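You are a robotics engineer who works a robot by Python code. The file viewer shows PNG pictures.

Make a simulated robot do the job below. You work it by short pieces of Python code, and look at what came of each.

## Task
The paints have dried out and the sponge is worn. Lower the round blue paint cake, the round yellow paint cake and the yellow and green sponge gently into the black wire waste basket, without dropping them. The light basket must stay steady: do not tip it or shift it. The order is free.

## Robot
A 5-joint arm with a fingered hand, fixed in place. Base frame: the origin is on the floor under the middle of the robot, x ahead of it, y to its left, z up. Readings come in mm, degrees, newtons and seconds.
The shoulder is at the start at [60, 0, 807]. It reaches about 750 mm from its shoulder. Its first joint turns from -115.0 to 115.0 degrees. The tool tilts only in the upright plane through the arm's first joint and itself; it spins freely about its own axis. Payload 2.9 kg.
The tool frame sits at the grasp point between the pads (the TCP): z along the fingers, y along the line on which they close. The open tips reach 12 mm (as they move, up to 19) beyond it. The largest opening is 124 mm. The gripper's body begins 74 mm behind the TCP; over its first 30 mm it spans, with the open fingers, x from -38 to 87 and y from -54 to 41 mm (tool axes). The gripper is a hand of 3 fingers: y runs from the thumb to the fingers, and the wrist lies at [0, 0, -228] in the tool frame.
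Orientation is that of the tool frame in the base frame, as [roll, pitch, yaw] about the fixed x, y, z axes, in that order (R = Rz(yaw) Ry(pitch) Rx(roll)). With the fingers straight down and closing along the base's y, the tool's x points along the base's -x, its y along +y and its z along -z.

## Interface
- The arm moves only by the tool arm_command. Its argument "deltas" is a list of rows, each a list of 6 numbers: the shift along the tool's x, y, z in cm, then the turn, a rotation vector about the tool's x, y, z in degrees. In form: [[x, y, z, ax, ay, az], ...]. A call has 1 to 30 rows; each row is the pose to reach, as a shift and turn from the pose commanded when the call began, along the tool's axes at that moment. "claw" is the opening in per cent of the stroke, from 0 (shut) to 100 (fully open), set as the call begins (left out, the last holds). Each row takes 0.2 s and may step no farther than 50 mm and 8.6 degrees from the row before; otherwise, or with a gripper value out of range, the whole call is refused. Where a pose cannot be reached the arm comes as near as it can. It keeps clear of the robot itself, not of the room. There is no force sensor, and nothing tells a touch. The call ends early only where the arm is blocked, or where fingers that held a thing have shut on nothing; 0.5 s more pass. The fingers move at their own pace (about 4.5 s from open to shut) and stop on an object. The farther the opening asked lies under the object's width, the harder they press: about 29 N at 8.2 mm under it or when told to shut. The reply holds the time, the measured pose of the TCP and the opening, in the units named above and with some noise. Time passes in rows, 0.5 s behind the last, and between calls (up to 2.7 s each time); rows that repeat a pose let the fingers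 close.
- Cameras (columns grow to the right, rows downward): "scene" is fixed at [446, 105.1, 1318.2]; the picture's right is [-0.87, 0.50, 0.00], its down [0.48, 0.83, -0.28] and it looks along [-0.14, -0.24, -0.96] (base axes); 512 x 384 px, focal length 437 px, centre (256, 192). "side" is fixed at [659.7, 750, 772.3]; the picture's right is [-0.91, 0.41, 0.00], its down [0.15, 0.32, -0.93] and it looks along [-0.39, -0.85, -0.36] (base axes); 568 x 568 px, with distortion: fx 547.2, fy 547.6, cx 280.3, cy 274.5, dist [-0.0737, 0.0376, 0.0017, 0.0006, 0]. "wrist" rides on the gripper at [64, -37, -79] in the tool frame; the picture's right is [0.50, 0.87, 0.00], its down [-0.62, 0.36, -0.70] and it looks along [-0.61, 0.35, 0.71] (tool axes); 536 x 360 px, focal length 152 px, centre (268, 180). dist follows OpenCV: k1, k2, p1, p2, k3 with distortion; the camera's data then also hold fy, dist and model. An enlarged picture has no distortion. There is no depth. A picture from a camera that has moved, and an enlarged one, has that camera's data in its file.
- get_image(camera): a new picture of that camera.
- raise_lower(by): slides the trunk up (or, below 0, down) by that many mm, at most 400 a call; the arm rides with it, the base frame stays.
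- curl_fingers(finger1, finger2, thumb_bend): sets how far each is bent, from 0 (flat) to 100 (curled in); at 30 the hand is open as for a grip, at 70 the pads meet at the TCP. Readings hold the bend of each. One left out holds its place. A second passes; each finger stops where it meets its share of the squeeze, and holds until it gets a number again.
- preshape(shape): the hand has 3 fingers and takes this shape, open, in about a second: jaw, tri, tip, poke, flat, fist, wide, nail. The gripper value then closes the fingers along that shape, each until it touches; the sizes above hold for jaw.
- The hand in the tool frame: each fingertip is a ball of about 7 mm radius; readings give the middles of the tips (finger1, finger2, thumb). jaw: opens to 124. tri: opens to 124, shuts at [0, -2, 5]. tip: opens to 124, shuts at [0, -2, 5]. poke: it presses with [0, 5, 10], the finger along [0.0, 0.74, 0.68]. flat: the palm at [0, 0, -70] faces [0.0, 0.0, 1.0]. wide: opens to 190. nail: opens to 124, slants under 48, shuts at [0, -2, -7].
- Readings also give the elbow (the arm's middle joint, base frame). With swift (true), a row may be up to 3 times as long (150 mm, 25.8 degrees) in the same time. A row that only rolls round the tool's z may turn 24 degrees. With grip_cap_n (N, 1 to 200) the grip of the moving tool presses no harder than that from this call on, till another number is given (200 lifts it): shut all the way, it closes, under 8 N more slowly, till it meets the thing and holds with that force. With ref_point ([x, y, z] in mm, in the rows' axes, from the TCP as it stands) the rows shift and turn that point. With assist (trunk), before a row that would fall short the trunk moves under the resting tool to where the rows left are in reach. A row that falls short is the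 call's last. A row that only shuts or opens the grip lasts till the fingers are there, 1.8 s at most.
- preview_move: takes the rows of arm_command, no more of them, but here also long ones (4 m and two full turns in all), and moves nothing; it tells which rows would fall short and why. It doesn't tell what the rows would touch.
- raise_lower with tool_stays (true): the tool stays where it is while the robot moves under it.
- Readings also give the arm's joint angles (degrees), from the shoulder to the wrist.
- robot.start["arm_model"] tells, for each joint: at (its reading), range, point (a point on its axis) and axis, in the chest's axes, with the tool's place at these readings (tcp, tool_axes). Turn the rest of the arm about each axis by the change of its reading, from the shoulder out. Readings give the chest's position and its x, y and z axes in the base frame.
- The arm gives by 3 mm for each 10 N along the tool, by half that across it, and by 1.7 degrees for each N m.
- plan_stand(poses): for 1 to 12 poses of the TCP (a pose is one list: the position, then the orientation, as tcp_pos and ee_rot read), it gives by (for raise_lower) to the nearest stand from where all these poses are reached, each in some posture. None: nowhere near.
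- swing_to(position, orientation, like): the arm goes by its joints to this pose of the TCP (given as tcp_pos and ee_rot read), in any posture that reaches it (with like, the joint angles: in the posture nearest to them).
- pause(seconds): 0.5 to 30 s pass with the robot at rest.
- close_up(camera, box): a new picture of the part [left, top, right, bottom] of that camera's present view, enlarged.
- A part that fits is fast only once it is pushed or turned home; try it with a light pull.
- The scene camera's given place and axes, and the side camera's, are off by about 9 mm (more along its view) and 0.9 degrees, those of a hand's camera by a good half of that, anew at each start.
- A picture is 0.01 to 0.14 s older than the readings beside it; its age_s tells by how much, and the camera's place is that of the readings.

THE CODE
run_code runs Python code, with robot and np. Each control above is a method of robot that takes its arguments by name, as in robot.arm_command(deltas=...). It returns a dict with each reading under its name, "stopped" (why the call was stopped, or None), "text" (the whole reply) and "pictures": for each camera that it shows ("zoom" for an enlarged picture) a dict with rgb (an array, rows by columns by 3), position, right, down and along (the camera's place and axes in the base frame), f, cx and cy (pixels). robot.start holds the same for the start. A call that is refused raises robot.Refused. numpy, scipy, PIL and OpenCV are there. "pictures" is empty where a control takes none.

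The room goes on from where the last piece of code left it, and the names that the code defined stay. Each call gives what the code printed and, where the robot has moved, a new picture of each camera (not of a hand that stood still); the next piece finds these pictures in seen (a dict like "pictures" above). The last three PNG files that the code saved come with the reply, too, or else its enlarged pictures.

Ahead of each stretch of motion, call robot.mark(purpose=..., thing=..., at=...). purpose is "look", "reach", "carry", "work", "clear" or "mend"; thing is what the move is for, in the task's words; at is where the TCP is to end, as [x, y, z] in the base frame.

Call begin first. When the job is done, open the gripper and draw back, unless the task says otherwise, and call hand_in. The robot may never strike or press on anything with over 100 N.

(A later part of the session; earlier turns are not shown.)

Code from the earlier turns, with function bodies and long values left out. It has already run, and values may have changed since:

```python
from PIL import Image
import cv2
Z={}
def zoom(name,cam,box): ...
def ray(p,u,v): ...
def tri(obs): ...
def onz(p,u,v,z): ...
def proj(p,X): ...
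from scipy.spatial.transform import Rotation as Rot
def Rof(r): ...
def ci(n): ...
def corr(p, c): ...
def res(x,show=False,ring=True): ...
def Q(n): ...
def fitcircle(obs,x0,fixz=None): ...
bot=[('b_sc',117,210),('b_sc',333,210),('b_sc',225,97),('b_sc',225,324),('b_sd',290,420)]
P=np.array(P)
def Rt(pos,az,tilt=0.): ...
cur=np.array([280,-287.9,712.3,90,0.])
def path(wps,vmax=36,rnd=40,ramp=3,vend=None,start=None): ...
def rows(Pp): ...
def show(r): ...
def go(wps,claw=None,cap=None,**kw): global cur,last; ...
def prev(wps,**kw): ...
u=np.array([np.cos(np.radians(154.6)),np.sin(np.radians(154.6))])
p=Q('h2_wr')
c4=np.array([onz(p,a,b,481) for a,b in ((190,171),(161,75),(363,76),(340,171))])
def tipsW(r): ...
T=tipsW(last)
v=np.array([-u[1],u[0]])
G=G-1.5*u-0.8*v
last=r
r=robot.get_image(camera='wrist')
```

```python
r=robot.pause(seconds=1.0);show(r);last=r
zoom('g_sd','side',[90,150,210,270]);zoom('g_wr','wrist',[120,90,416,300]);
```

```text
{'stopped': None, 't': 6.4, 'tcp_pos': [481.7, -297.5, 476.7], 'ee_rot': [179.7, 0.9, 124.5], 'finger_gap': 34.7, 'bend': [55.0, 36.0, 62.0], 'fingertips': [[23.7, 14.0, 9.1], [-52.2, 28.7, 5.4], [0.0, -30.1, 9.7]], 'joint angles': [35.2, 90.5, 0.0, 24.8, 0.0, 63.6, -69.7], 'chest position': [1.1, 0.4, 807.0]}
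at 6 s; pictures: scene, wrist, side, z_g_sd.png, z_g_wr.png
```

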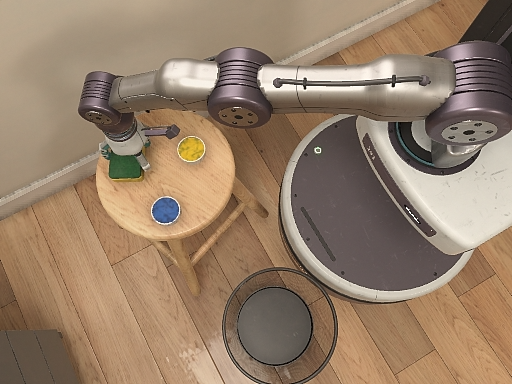

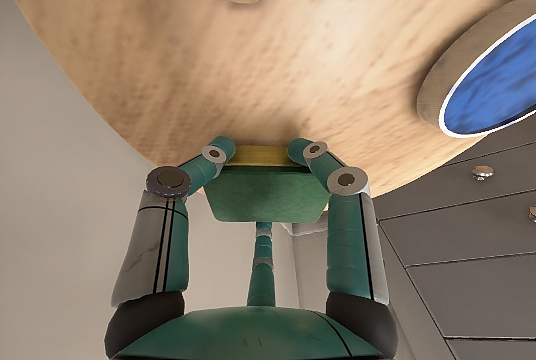

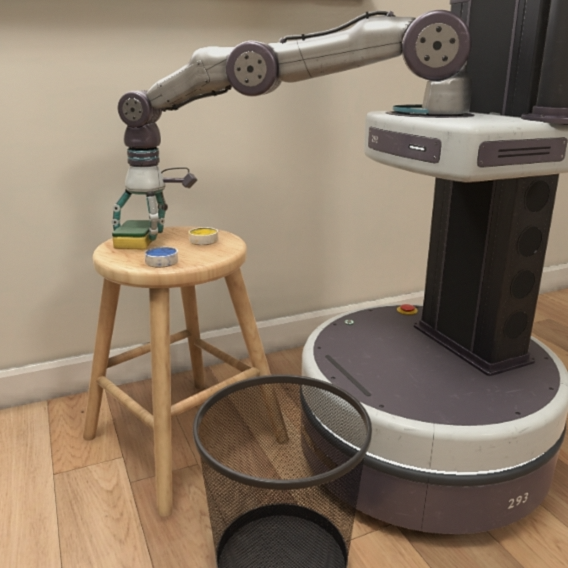

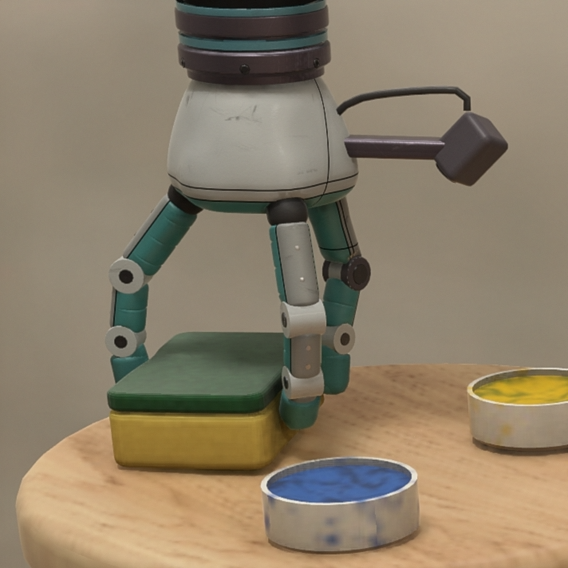

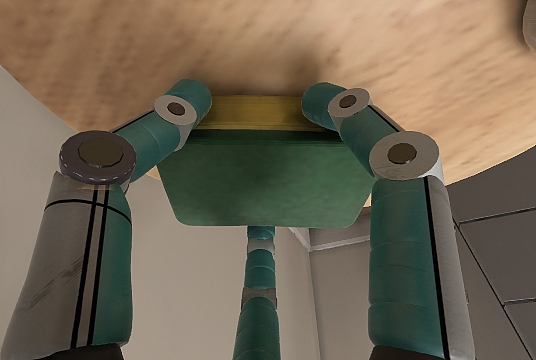

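```python
def onplane(p,a,b,X,n):
    o,d=ray(p,a,b);return o+d*((X-o)@n)/(d@n)
tc=np.array(last['tcp_pos']);Rm=Rof(last['ee_rot']);n=np.r_[v,0]
for nm,a,b,off in (('cam out',508,147,0),('cam out',508,147,12),('cam low',468,186,-12),('cam top',468,112,0),('knuckle',109,275,0),('body',167,170,0),('dist kn',106,342,0)):
    X=onplane(Q('g_sd'),a,b,tc+off*n,n);L=Rm.T@(X-tc);print(nm,(L[:2]@[.866,-.5]).round(1),L[2].round(1))
zoom('w_sc','scene',[60,50,220,190])
for a,b in ((105,140),(172,140)): print(onplane(Q('h_sd'),a,b,tc-35*n,n))
print(robot.plan_stand(poses=[[391,141,28,180,0,180],[430,170,22,180,0,180],[345,120,22,180,0,180],[486,-167,470,180,0,180],[486,-167,500,180,0,180],[382,-258,520,180,0,180]])['text'])
```

```text
cam out 99.6 -97.3
cam out 97.5 -94.9
cam low 84.9 -83.5
cam top 83.9 -111.2
knuckle -69.3 -40.2
body -41.2 -84.9
dist kn -73.3 -11.3
[ 521.05615102 -277.44237106  752.02999492]
[ 471.92209749 -254.11180712  752.06173464]
by: None
at 6 s; pictures: scene, wrist, side, z_w_sc.png
```

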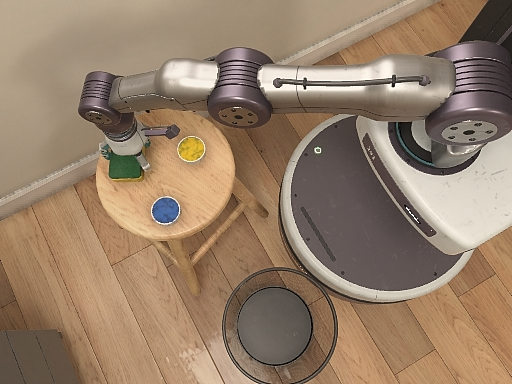

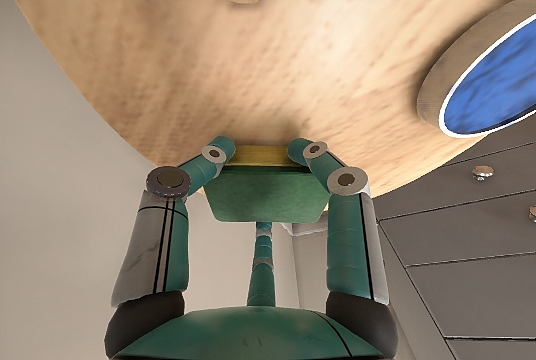

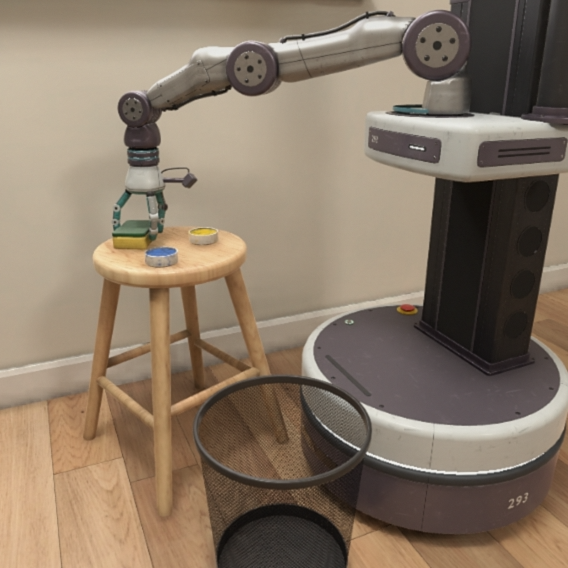

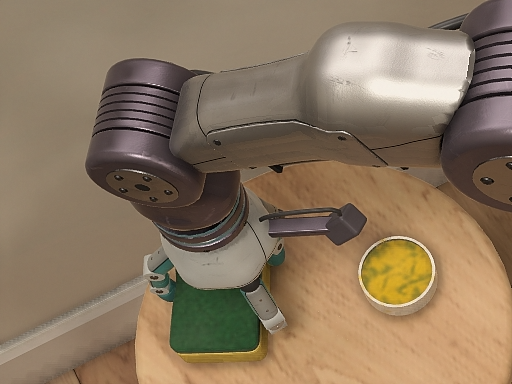

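```python
B=np.array([391.3,140.6]);azB=np.degrees(np.arctan2(B[1],B[0]-60));print(azB)
def e(a): return np.array([np.cos(np.radians(a)),np.sin(np.radians(a))])
def pose6(p): return [float(x) for x in np.r_[p[:3],Rot.from_matrix(Rt(p[:3],p[3],p[4])).as_euler('xyz',degrees=True)]]
def stand(*ps): return robot.plan_stand(poses=[pose6(np.array(p,float)) for p in ps])['text']
for a in range(0,360,45):
    print(a,[stand([*(B+d*e(azB+a)),24,60,0]) for d in (25,50)])
for z in (470,490,510,540): print(z,stand([*B,24,60,0],[486,-167,z,60,0]),stand([*B,24,60,0],[382,-258,z,60,0]))
```

```text
22.995822539235107
0 ['by: -300.0', 'by: -300.0']
45 ['by: -300.0', 'by: -300.0']
90 ['by: -300.0', 'by: -300.0']
135 ['by: -300.0', 'by: -300.0']
180 ['by: -300.0', 'by: -300.0']
225 ['by: -300.0', 'by: -300.0']
270 ['by: -300.0', 'by: -300.0']
315 ['by: -300.0', 'by: -300.0']
470 by: -300.0 by: -300.0
490 by: None by: -300.0
510 by: None by: -300.0
540 by: None by: -300.0
at 6 s; pictures: scene, wrist, side
```

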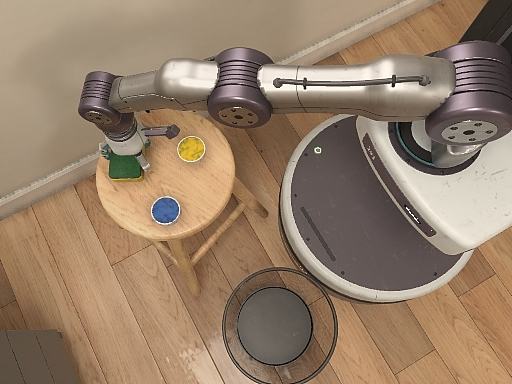

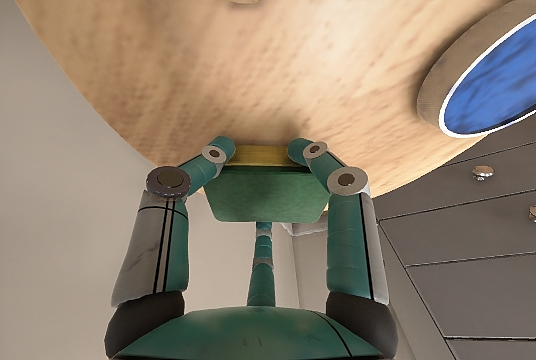

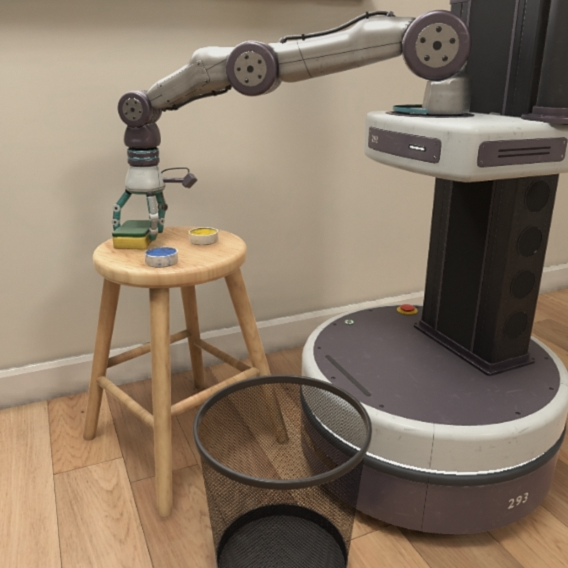

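```python
def pv(*ps):
    return robot.preview_move(deltas=rows(np.array(ps,float)))['text'].split('fingertips')[0].strip()
up=[*G,530,34.6,1]
for z in (320,290,260,230):
    print(z,[pv(up,[*(B+d*e(azB)),520,60,0],[*(B+d*e(azB)),z,60,0]) for d in (-40,0,30)])
for z in (770,790,810,830): print(z,pv(up,[486,-167,z,60,0]))
```

```text
320 ['every row is in reach', 'every row is in reach', 'every row is in reach']
290 ['every row is in reach', 'every row is in reach', 'every row is in reach']
260 ['every row is in reach', 'every row is in reach', 'every row is in reach']
230 ['every row is in reach', 'every row is in reach', "would fall short: row 3 (row 3: the arm would meet the robot's body; short by 5.0 mm and 0.0 degrees; the last pose is in reach with the trunk moved by -100.0 mm; with assist the robot looks for a place from which the rows are in reach)"]
770 every row is in reach
790 every row is in reach
810 every row is in reach
830 every row is in reach
at 6 s; pictures: scene, wrist, side
```

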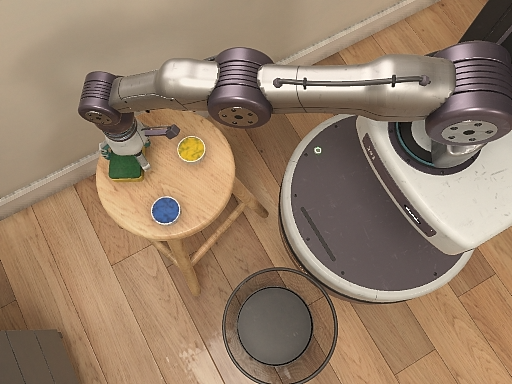

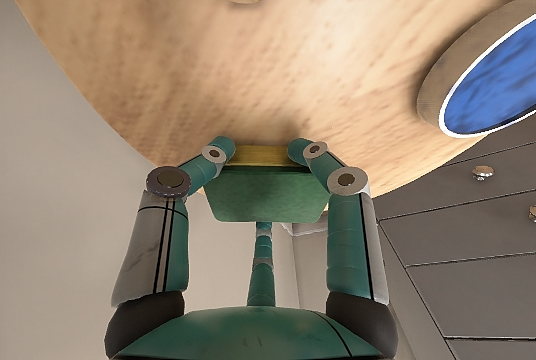

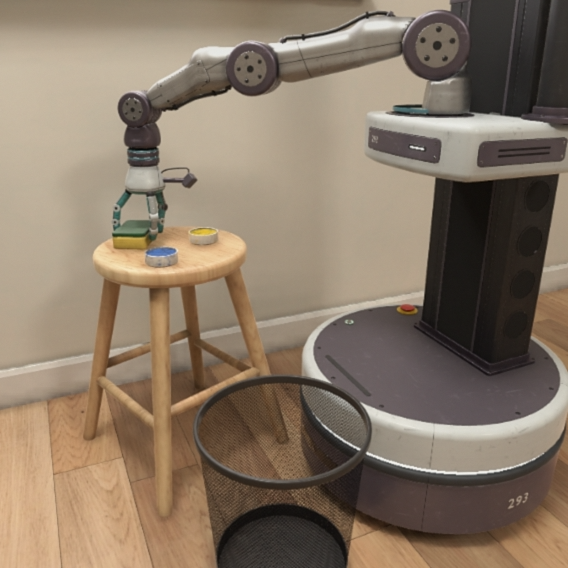

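```python
from scipy.optimize import differential_evolution
def Rw(z): return 104+max(0,z-25)*(123-104)/263
def fpts(c,a,r):
    d=e(a);n=e(a+90)
    tip=c+r*d
    kn=[c+(r+12)*d+s_*9*n for s_ in(-1,1)]
    return tip,kn
def dbox(p,c,a):
    q=np.abs([ (p-c)@e(a),(p-c)@e(a+90)])-[25,39.5]
    return np.linalg.norm(np.maximum(q,0))+min(max(q),0)-7
def clear(x,verbose=False):
    t=x[:2];cs_=t+20.5*e(0);out={}
    out['f2']=Rw(30)-max(np.linalg.norm(k) for k in fpts(t,0,66)[1])
    out['spc']=104-max(np.linalg.norm(cs_+[25,s_*39.5])+7 for s_ in(-1,1))
    out['cam']=Rw(115)-max(np.linalg.norm(t+[-100,s_*12]) for s_ in(-1,1))
    C=[x[2:4],x[5:7]];A=[x[4],x[7]]
    for i in (0,1):
        c,a=C[i],A[i]
        out[f'cam{i}']=Rw(110)-max(np.linalg.norm(c+100*e(a)+s_*12*e(a+90)) for s_ in(-1,1))
        out[f'wall{i}']=104-np.linalg.norm(c)-29.3
        out[f'body{i}']=Rw(100)-np.linalg.norm(c)-42
        out[f'sp{i}']=dbox(c,cs_,0)-29.3+3
        for j,fa in enumerate((60,-60,180)):
            tip,kn=fpts(c,a+fa,41)
            out[f'fw{i}{j}']=104-max([np.linalg.norm(k) for k in kn]+[np.linalg.norm(tip)+8])
            out[f'fs{i}{j}']=min([dbox(k,cs_,0) for k in kn]+[dbox(tip,cs_,0)-8])+3
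            if i==1: out[f'fc{j}']=np.linalg.norm(tip-C[0])-29.3-9+3
    out['cc']=np.linalg.norm(C[0]-C[1])-58.6+3
    if verbose: print({k:round(float(v),1) for k,v in out.items()})
    vv=np.array(list(out.values()));return np.log(np.exp(-vv).sum())
for seed,b in ((0,[(-70,0),(-70,0),(0,180),(-70,20),(0,70),(-120,90)]),(1,[(-70,0),(-70,0),(71,180),(-70,20),(0,70),(-25,90)]),(2,[(-70,0),(-70,0),(71,180),(-70,20),(0,70),(-120,-25)])):
    o=differential_evolution(clear,[(0,35),(-25,25)]+b,seed=seed,maxiter=120,popsize=12,tol=1e-4)
    print(o.x.round(1),o.fun);clear(o.x,True)
```

```text
[ 18.6  -0.  -28.5 -38.3   6.  -28.4  39.   -5.3] -6.086966919803369
{'f2': 7.4, 'spc': 21.7, 'cam': 28.2, 'cam0': 27.8, 'wall0': 26.9, 'body0': 19.6, 'sp0': 9.3, 'fw00': 83.5, 'fs00': 8.9, 'fw01': 17.4, 'fs01': 25.0, 'fw02': 7.9, 'fs02': 71.5, 'cam1': 26.6, 'wall1': 26.5, 'body1': 19.2, 'sp1': 9.2, 'fw10': 16.4, 'fs10': 26.0, 'fc0': 78.0, 'fw11': 84.7, 'fs11': 8.1, 'fc1': 8.4, 'fw12': 7.9, 'fs12': 71.3, 'fc2': 55.4, 'cc': 21.7}
[ 18.8   0.  -28.3 -39.5 124.7 -28.4  38.3  -5.4] -5.935741969534482
{'f2': 7.1, 'spc': 21.5, 'cam': 28.4, 'cam0': 8.5, 'wall0': 26.1, 'body0': 18.8, 'sp0': 9.3, 'fw00': 7.8, 'fs00': 71.5, 'fw01': 84.9, 'fs01': 7.9, 'fw02': 15.6, 'fs02': 26.8, 'cam1': 27.1, 'wall1': 27.0, 'body1': 19.7, 'sp1': 9.4, 'fw10': 17.1, 'fs10': 25.4, 'fc0': 78.5, 'fw11': 84.1, 'fs11': 8.4, 'fc1': 8.7, 'fw12': 8.2, 'fs12': 71.6, 'fc2': 56.1, 'cc': 22.2}
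[  19.    -0.   -28.3  -39.2  124.6  -31.3   37.1 -120. ] -5.763396028265749
{'f2': 6.9, 'spc': 21.4, 'cam': 28.6, 'cam0': 8.5, 'wall0': 26.4, 'body0': 19.1, 'sp0': 9.5, 'fw00': 8.0, 'fs00': 71.7, 'fw01': 85.1, 'fs01': 7.9, 'fw02': 15.9, 'fs02': 26.7, 'cam1': 8.6, 'wall1': 26.1, 'body1': 18.8, 'sp1': 12.5, 'fw10': 85.1, 'fs10': 7.5, 'fc0': 9.1, 'fw11': 7.9, 'fs11': 74.8, 'fc1': 52.8, 'fw12': 15.6, 'fs12': 29.7, 'fc2': 77.9, 'cc': 20.8}
at 6 s; pictures: none, as the robot has not moved
```

```python
TS=B+18*e(azB)
robot.mark(purpose='carry',thing='yellow and green sponge',at=[float(TS[0]),float(TS[1]),31])
r=go([[*G,510,34.6,1],[G[0]-3,G[1]+12,532,36,1]],vmax=20,ramp=2,vend=1,rnd=20)
zoom('g_sd','side',[80,130,220,270]);zoom('g_wr','wrist',[120,90,416,300]);
```

```text
5 rows; aim [ 478.9 -285.7  532.    36.     1. ]
{'stopped': None, 't': 7.9, 'tcp_pos': [478.7, -285.2, 532.7], 'ee_rot': [179.6, 1.1, 126.0], 'finger_gap': 20.5, 'bend': [61.0, 35.0, 62.0], 'fingertips': [[17.9, 10.1, 5.6], [-53.6, 29.5, 3.8], [0.1, -21.3, 6.5]], 'joint angles': [34.3, 74.9, 0.0, 47.1, 0.0, 56.8, -70.3], 'chest position': [1.1, 0.5, 807.0]}
at 8 s; pictures: scene, wrist, side, z_g_sd.png, z_g_wr.png
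```

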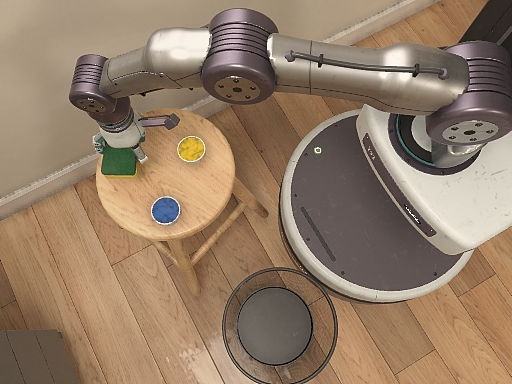

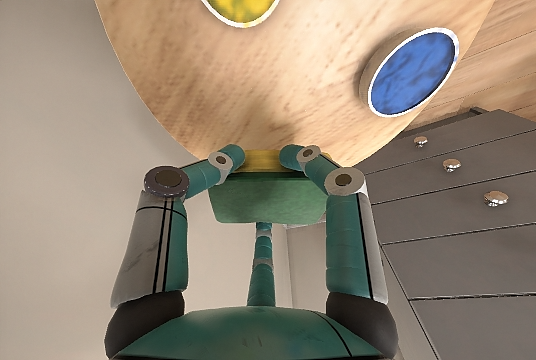

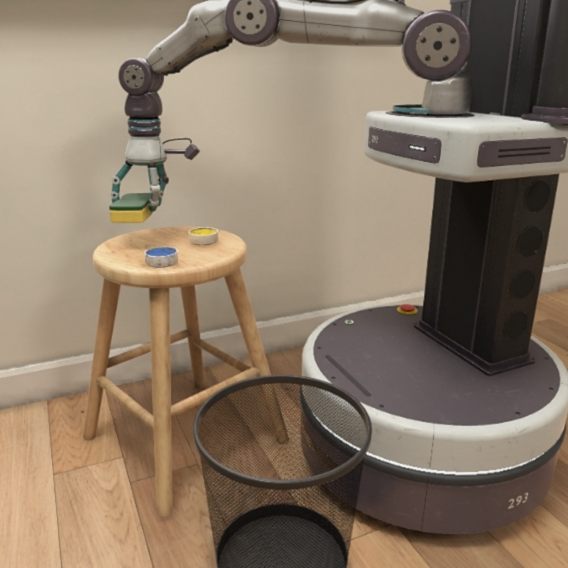

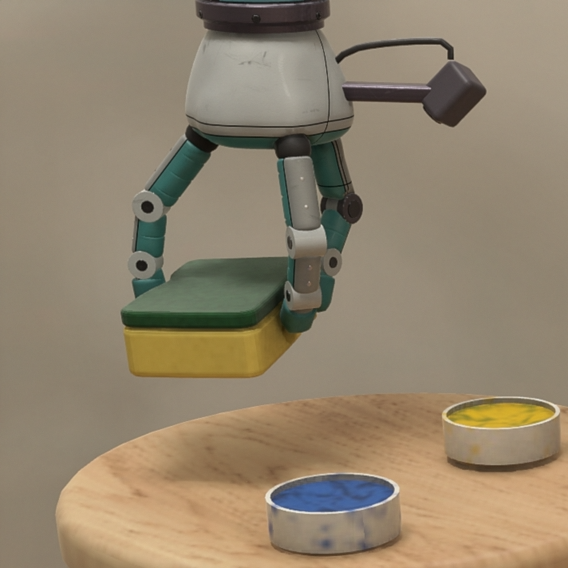

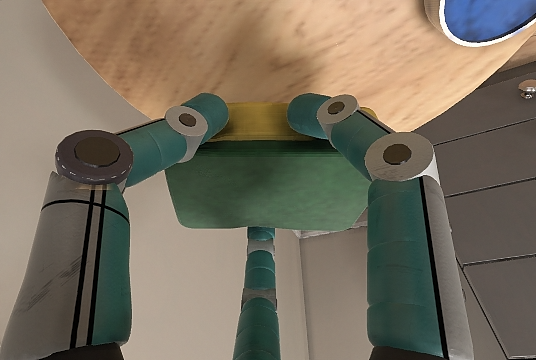

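```python
r=go([[TS[0]+8,TS[1]-50,532,80,0],[*TS,490,83,0]],vmax=38,ramp=2.5,rnd=110)
def wristcam(name):
    Z[name]=robot.get_image(camera='wrist')['pictures']['wrist'];return Q(name)
def overlay(name,circles,scale=2):
    p=Q(name);im=cv2.resize(np.ascontiguousarray(p['rgb']),None,fx=scale,fy=scale,interpolation=cv2.INTER_CUBIC)
    for c,z,rr in circles:
        X=np.array([[*(np.array(c)+rr*e(a)),z] for a in range(0,360,6)])
        X=X[(X-p['position'])@p['along']>10]
        if len(X):
          for q in proj(p,X): cv2.circle(im,tuple(int(t) for t in np.clip(np.round(q*scale),-5000,5000)),1,(255,0,0),-1)
    Image.fromarray(im).save(f'o_{name}.png')
wristcam('c_wr');overlay('c_wr',[(B,288,126.5),(B,4,104.3)])
zoom('c_sd','side',[150,130,420,500]);overlay('c_sd',[(B,288,126.5),(B,4,104.3)],1.5)
```

```text
15 rows; aim [407.9 147.6 490.   83.    0. ]
{'stopped': None, 't': 12.1, 'tcp_pos': [407.0, 148.1, 491.3], 'ee_rot': [-179.8, 0.0, 173.1], 'finger_gap': 20.6, 'bend': [61.0, 35.0, 62.0], 'fingertips': [[17.9, 10.1, 5.6], [-53.6, 29.5, 3.8], [0.1, -21.3, 6.5]], 'joint angles': [-22.9, 60.6, 0.0, 100.2, 0.0, 19.1, -60.3], 'chest position': [0.3, 1.0, 807.3]}
at 12 s; pictures: scene, wrist, side, o_c_wr.png, z_c_sd.png, o_c_sd.png
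```

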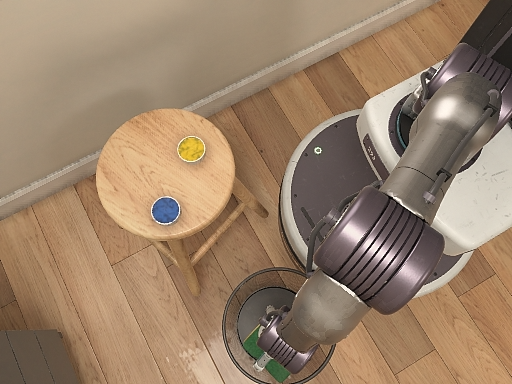

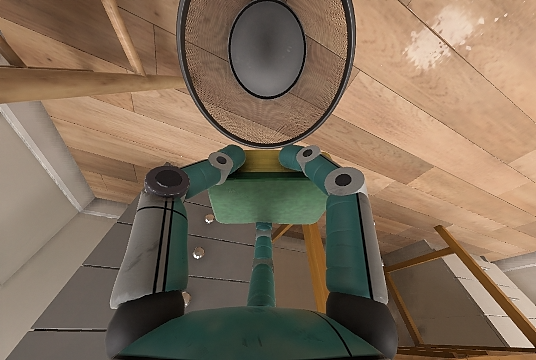

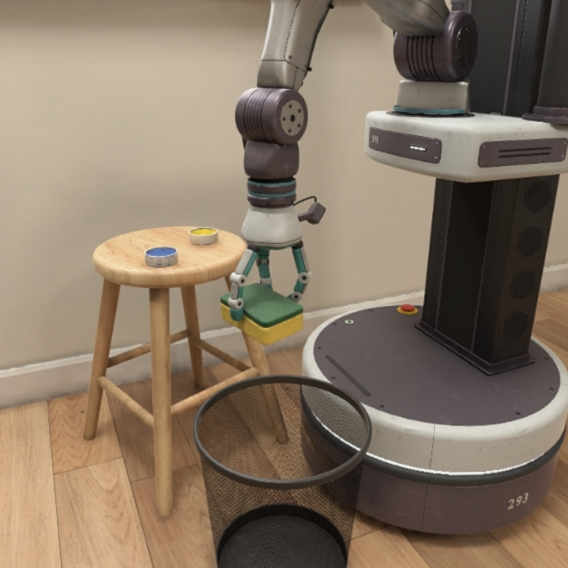

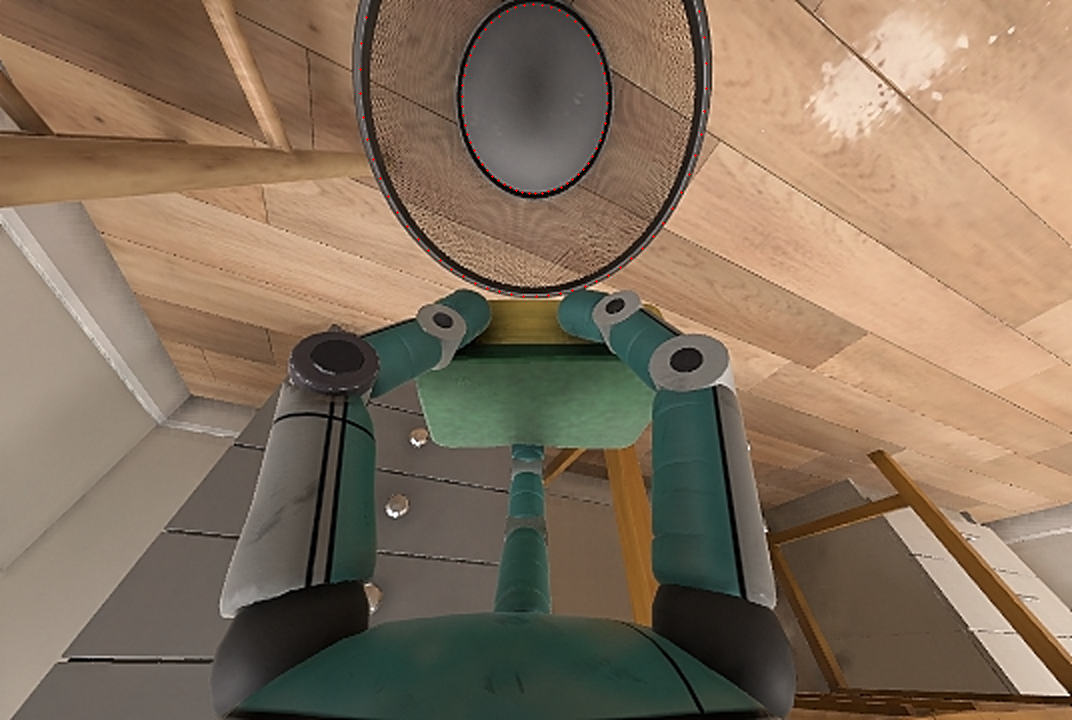

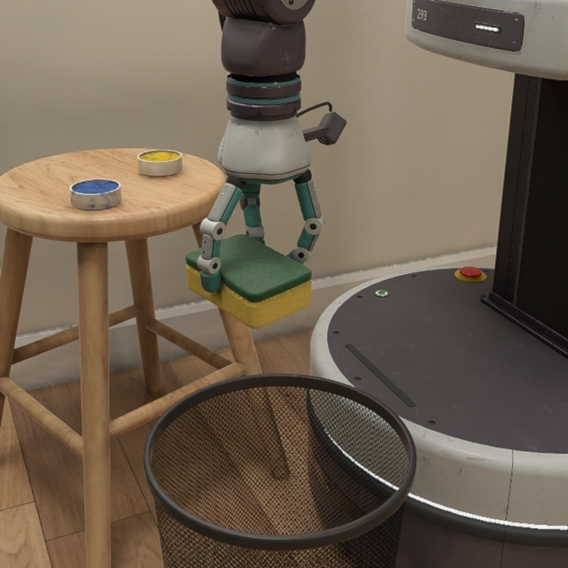

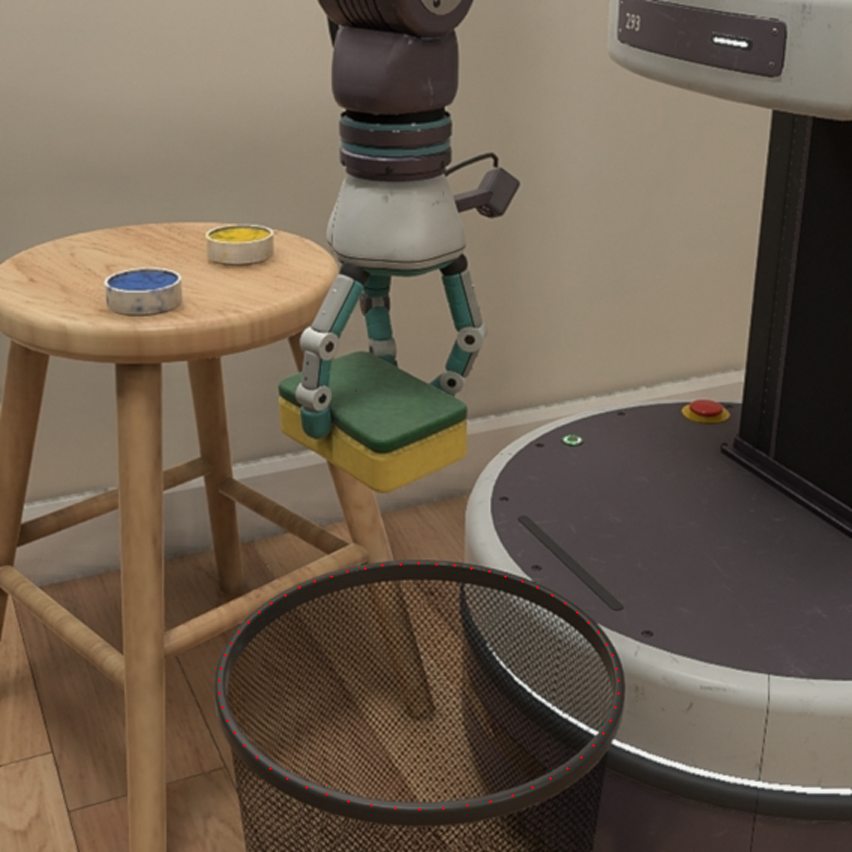

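```python
tc=np.array(last['tcp_pos'])
print('far top corner',tri([(Q('c_sd'),255,294),(Q('c_wr'),316.5,223)]),tc)
X,_=tri([(Q('c_sd'),255,294),(Q('c_wr'),316.5,223)])
o,d=ray(Q('c_sd'),255,328);print('bottom rel',(o+d*np.linalg.norm(X[:2]-o[:2])/np.linalg.norm(d[:2]))-tc, X-tc)
r=robot.raise_lower(by=-270);show(r);cur[2]-=270
if r['stopped'] is None and np.linalg.norm(np.array(r['tcp_pos'])-cur[:3])<5:
    r=go([[*TS,65,83,0]],vmax=28,ramp=2)
wristcam('d_wr');overlay('d_wr',[(B,288,126.5),(B,4,104.3)])
zoom('d_sd','side',[175,360,385,568]);
```

```text
far top corner (array([446. , 217.2, 493.7]), [0.1, 0.1]) [407.  148.1 491.3]
bottom rel [ 39.19266487  69.02097717 -27.11807218] [39.  69.1  2.4]
{'stopped': None, 't': 15.8, 'tcp_pos': [407.2, 147.8, 220.9], 'ee_rot': [-179.8, 0.0, 173.1], 'finger_gap': 20.6, 'bend': [61.0, 35.0, 62.0], 'fingertips': [[17.9, 10.1, 5.6], [-53.6, 29.5, 3.8], [0.1, -21.3, 6.5]], 'joint angles': [-22.9, 61.0, 0.0, 99.9, 0.0, 19.1, -60.3], 'chest position': [0.5, 1.0, 539.0]}
8 rows; aim [407.9 147.6  65.   83.    0. ]
{'stopped': None, 't': 17.8, 'tcp_pos': [409.0, 148.8, 65.7], 'ee_rot': [-179.8, -0.1, 173.1], 'finger_gap': 20.6, 'bend': [61.0, 35.0, 62.0], 'fingertips': [[17.9, 10.1, 5.6], [-53.6, 29.5, 3.8], [0.1, -21.3, 6.5]], 'joint angles': [-23.0, 89.9, 0.0, 76.7, 0.0, 13.5, -60.2], 'chest position': [0.5, 1.0, 539.0]}
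at 18 s; pictures: scene, wrist, side, o_d_wr.png, z_d_sd.png
```

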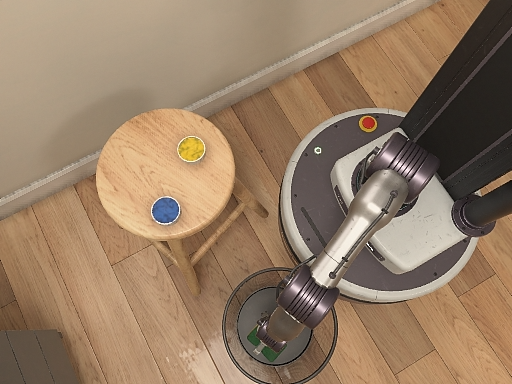

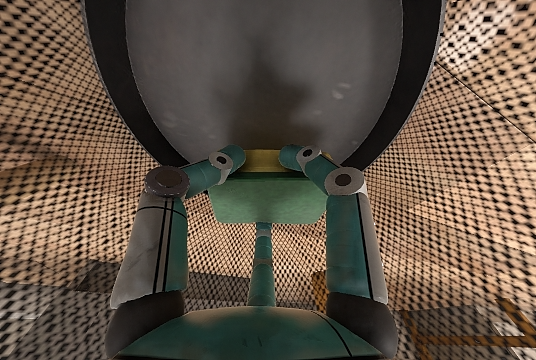

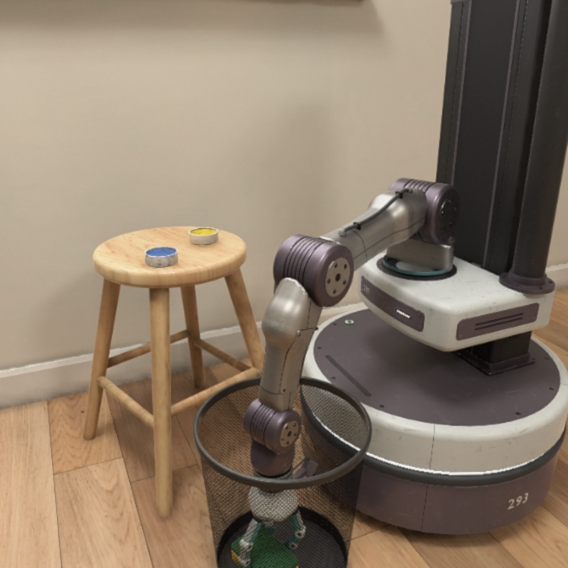

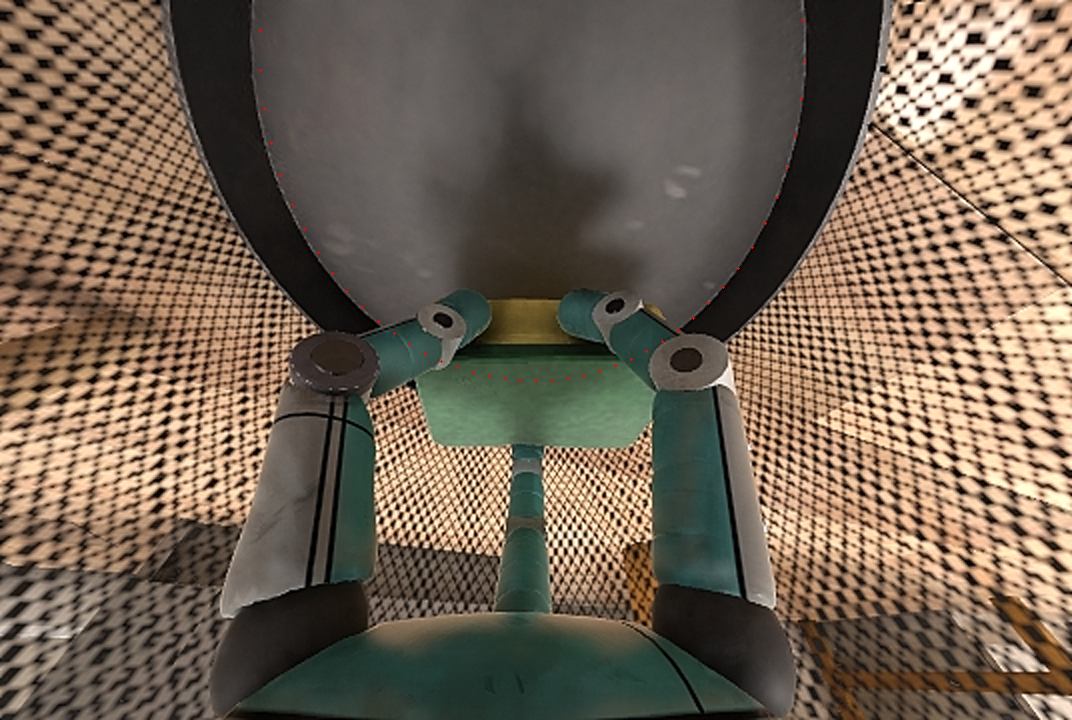

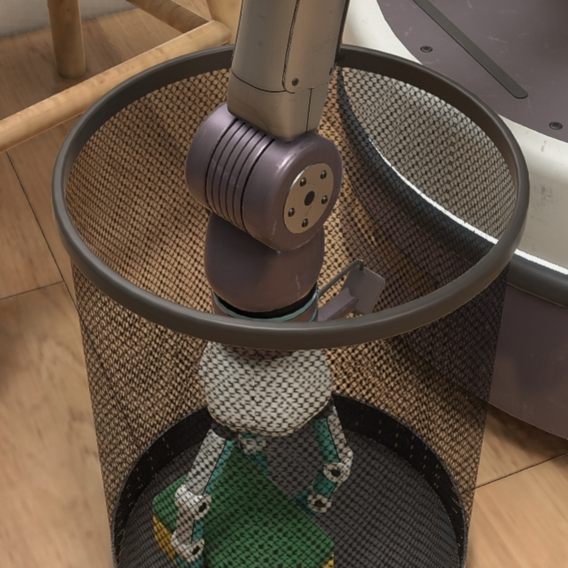

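```python
ob=bot[:4]+[('d_wr',126,15),('d_wr',138,87),('d_wr',164,137),('d_wr',402.5,30),('d_wr',376,123),('d_wr',354,152)]
f=fitcircle(ob,[391,140,4,104]);print(f)
zf=float(np.clip(f[0][2],2,6))
r=go([[TS[0]-1,TS[1]-1,zf+25.5,83,0]],vmax=10,ramp=1.5,vend=2.5)
wristcam('e_wr');zoom('e_sd','side',[195,440,365,568]);zoom('e2_wr','wrist',[120,60,416,270]);
```

```text
(array([391.5, 139.8,   5.7, 104.2]), array([-0.7,  0.1, -0.4,  0.9,  0.6, -0.2,  0.4,  0.2, -0.5, -0.4,  0. ]))
6 rows; aim [406.9 146.6  31.2  83.    0. ]
{'stopped': None, 't': 19.3, 'tcp_pos': [407.3, 146.3, 31.8], 'ee_rot': [-179.8, 0.0, 173.1], 'finger_gap': 20.6, 'bend': [61.0, 35.0, 62.0], 'fingertips': [[17.0, 9.9, 6.3], [-53.6, 29.5, 3.8], [0.1, -21.3, 6.5]], 'joint angles': [-22.8, 97.0, 0.0, 68.4, 0.0, 14.6, -60.4], 'chest position': [0.5, 1.0, 539.0]}
at 19 s; pictures: scene, wrist, side, z_e_sd.png, z_e2_wr.png
```

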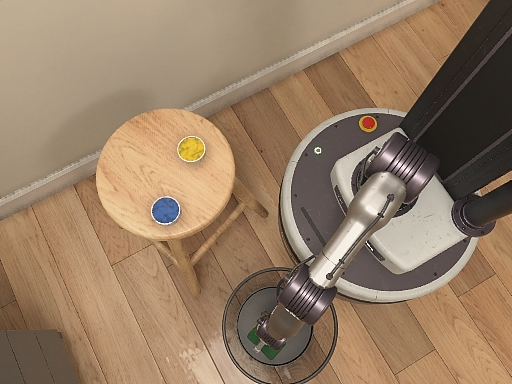

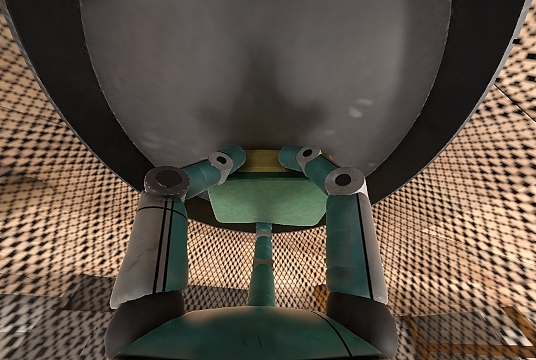

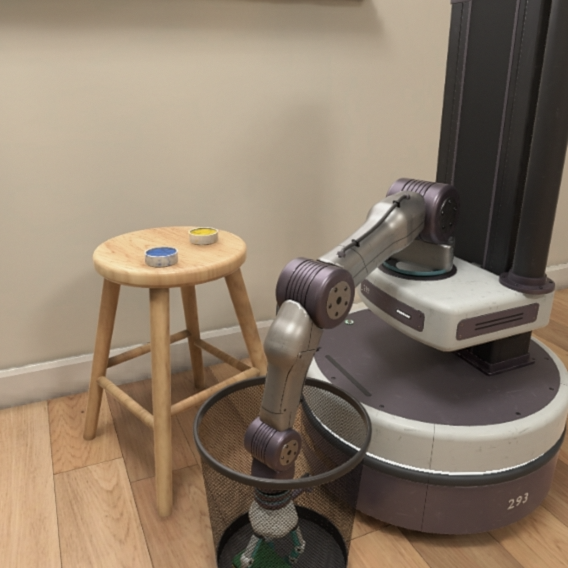

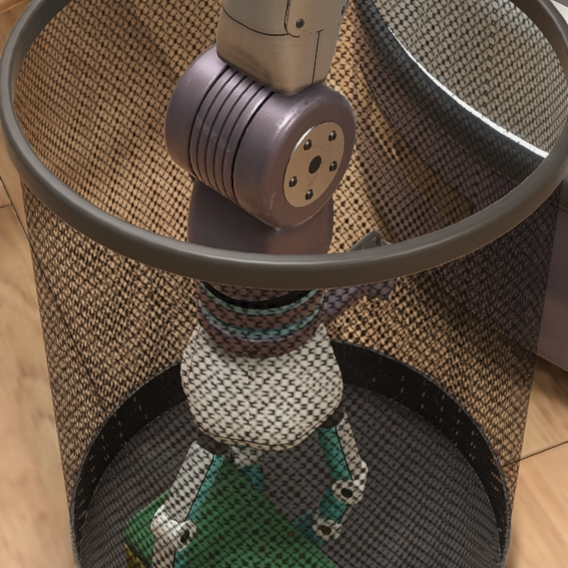

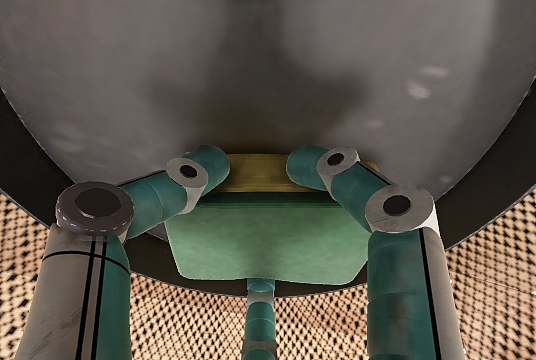

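```python
print(tri([(Q('d_wr'),337.5,94),(Q('e_wr'),355,112),(Q('b_sc'),283,236)]),tri([(Q('d_wr'),337.5,94),(Q('e_wr'),355,112)]))
robot.mark(purpose='clear',thing='yellow and green sponge',at=[float(TS[0]),float(TS[1]),340])
r=robot.curl_fingers(finger1=44,finger2=32,thumb_bend=36);show(r);last=r
zoom('e_sd','side',[195,440,365,568]);zoom('e2_wr','wrist',[120,60,416,270]);zoom('e_sc','scene',[225,290,335,384]);
```

```text
(array([355.1, 190.7,   0.9]), [1.2, 0.5, 0.9]) (array([353.9, 186.8,   8. ]), [0.6, 0.6])
{'stopped': None, 't': 20.6, 'tcp_pos': [407.4, 146.3, 32.0], 'ee_rot': [-179.8, 0.0, 173.1], 'finger_gap': 55.2, 'bend': [53.0, 33.0, 49.0], 'fingertips': [[29.0, 17.6, 6.0], [-54.5, 32.8, 4.8], [-0.7, -47.6, 6.9]], 'joint angles': [-22.8, 96.9, 0.0, 68.4, 0.0, 14.6, -60.4], 'chest position': [0.5, 1.0, 539.0]}
at 21 s; pictures: scene, wrist, side, z_e_sd.png, z_e2_wr.png, z_e_sc.png
```

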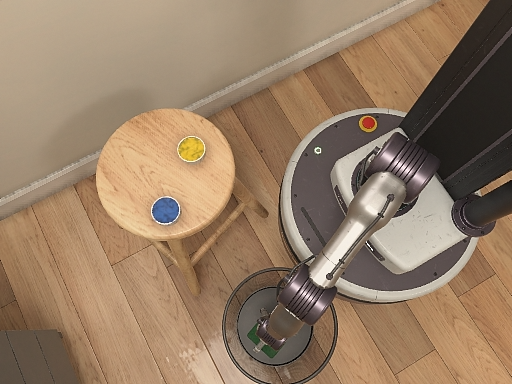

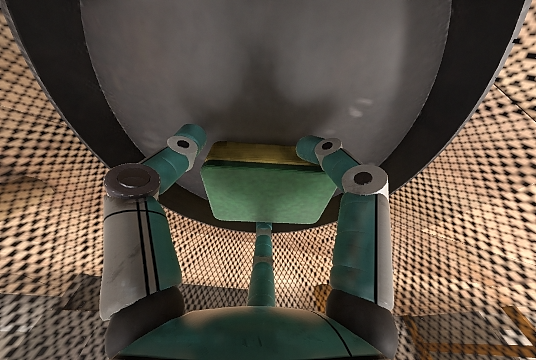

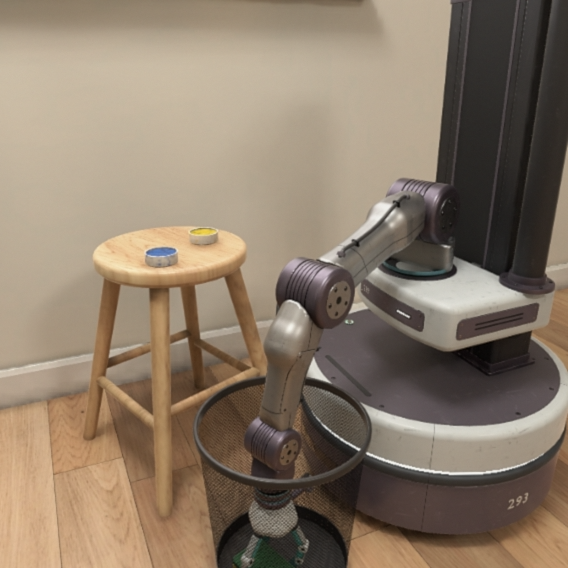

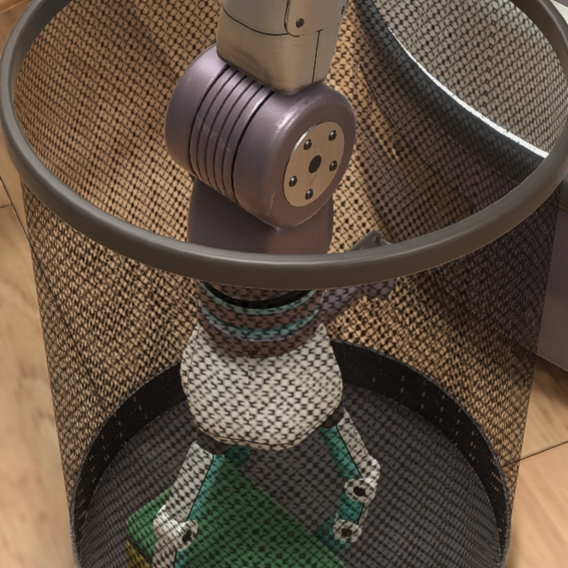

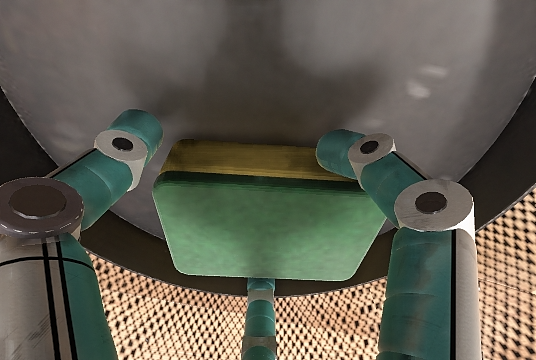

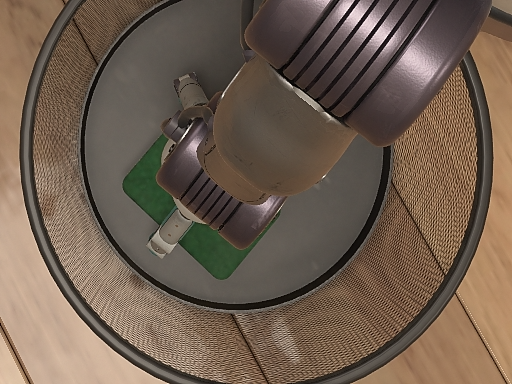

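```python
r=go([[cur[0],cur[1],245,83,0]],vmax=36,ramp=6,vend=1.5)
wristcam('s_wr');zoom('s_sc','scene',[225,290,335,384])
BL=np.array([486.5,-166.6]);YE=np.array([382.2,-258.3]);AZ=-91
wp=[[cur[0],cur[1],400,35,0],[450,0,522,-32,0],[*BL,522,AZ,0],[*BL,502,AZ,0]]
prev(wp,vmax=40,ramp=1.5,vend=2.5,rnd=[80,80,25])
```

```text
10 rows; aim [406.9 146.6 245.   83.    0. ]
{'stopped': None, 't': 23.2, 'tcp_pos': [407.8, 146.6, 246.2], 'ee_rot': [-179.8, 0.0, 173.1], 'finger_gap': 77.1, 'bend': [44.0, 32.0, 37.0], 'fingertips': [[39.9, 23.2, 5.2], [-56.6, 32.6, 4.7], [-0.2, -59.1, 4.6]], 'joint angles': [-22.8, 56.6, 0.0, 102.0, 0.0, 21.3, -60.3], 'chest position': [0.4, 1.0, 539.0]}
26 every row is in reach
fingertips at the last pose, as now bent (base frame): [[527.0, -190.0, 497.0], [429.0, -198.0, 497.0], [488.0, -107.0, 497.0]]
at 23 s; pictures: scene, wrist, side, z_s_sc.png
```

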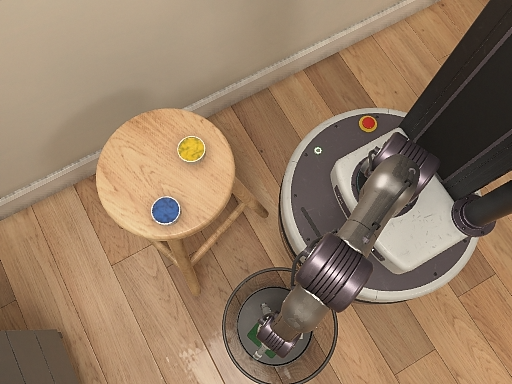

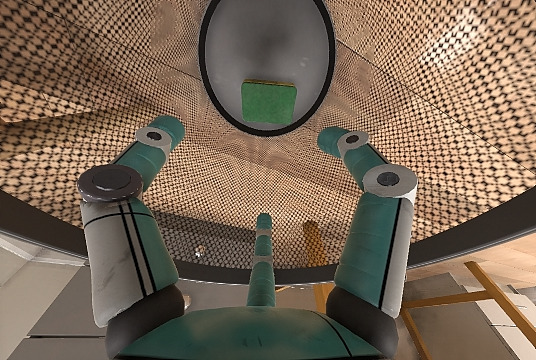

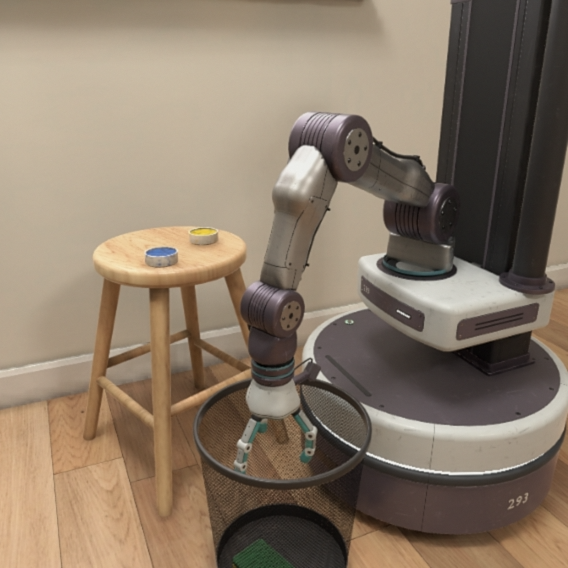

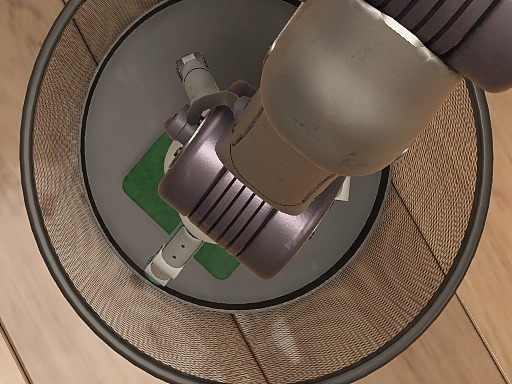

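```python
robot.mark(purpose='reach',thing='round blue paint cake',at=[float(BL[0]),float(BL[1]),473])
r=go(wp,claw=66,vmax=40,ramp=1.5,vend=2.5,rnd=[80,80,25])
wristcam('k_wr');overlay('k_wr',[(BL,469.2,29.3),(YE,469.2,29.3)])
zoom('k_sd','side',[100,170,230,300]);zoom('s_sc','scene',[200,255,370,384]);
```

```text
26 rows; aim [ 486.5 -166.6  502.   -91.     0. ]
{'stopped': None, 't': 28.7, 'tcp_pos': [487.1, -166.2, 502.8], 'ee_rot': [180.0, 0.3, -0.8], 'finger_gap': 81.2, 'bend': [44.0, 44.0, 44.0], 'fingertips': [[40.7, 23.9, 6.1], [-41.2, 24.9, 5.3], [-0.1, -48.1, 5.3]], 'joint angles': [21.4, 45.0, 0.0, 51.3, 0.0, 84.0, 69.5], 'chest position': [1.8, 1.2, 539.5]}
at 29 s; pictures: scene, wrist, side, o_k_wr.png, z_k_sd.png, z_s_sc.png
```

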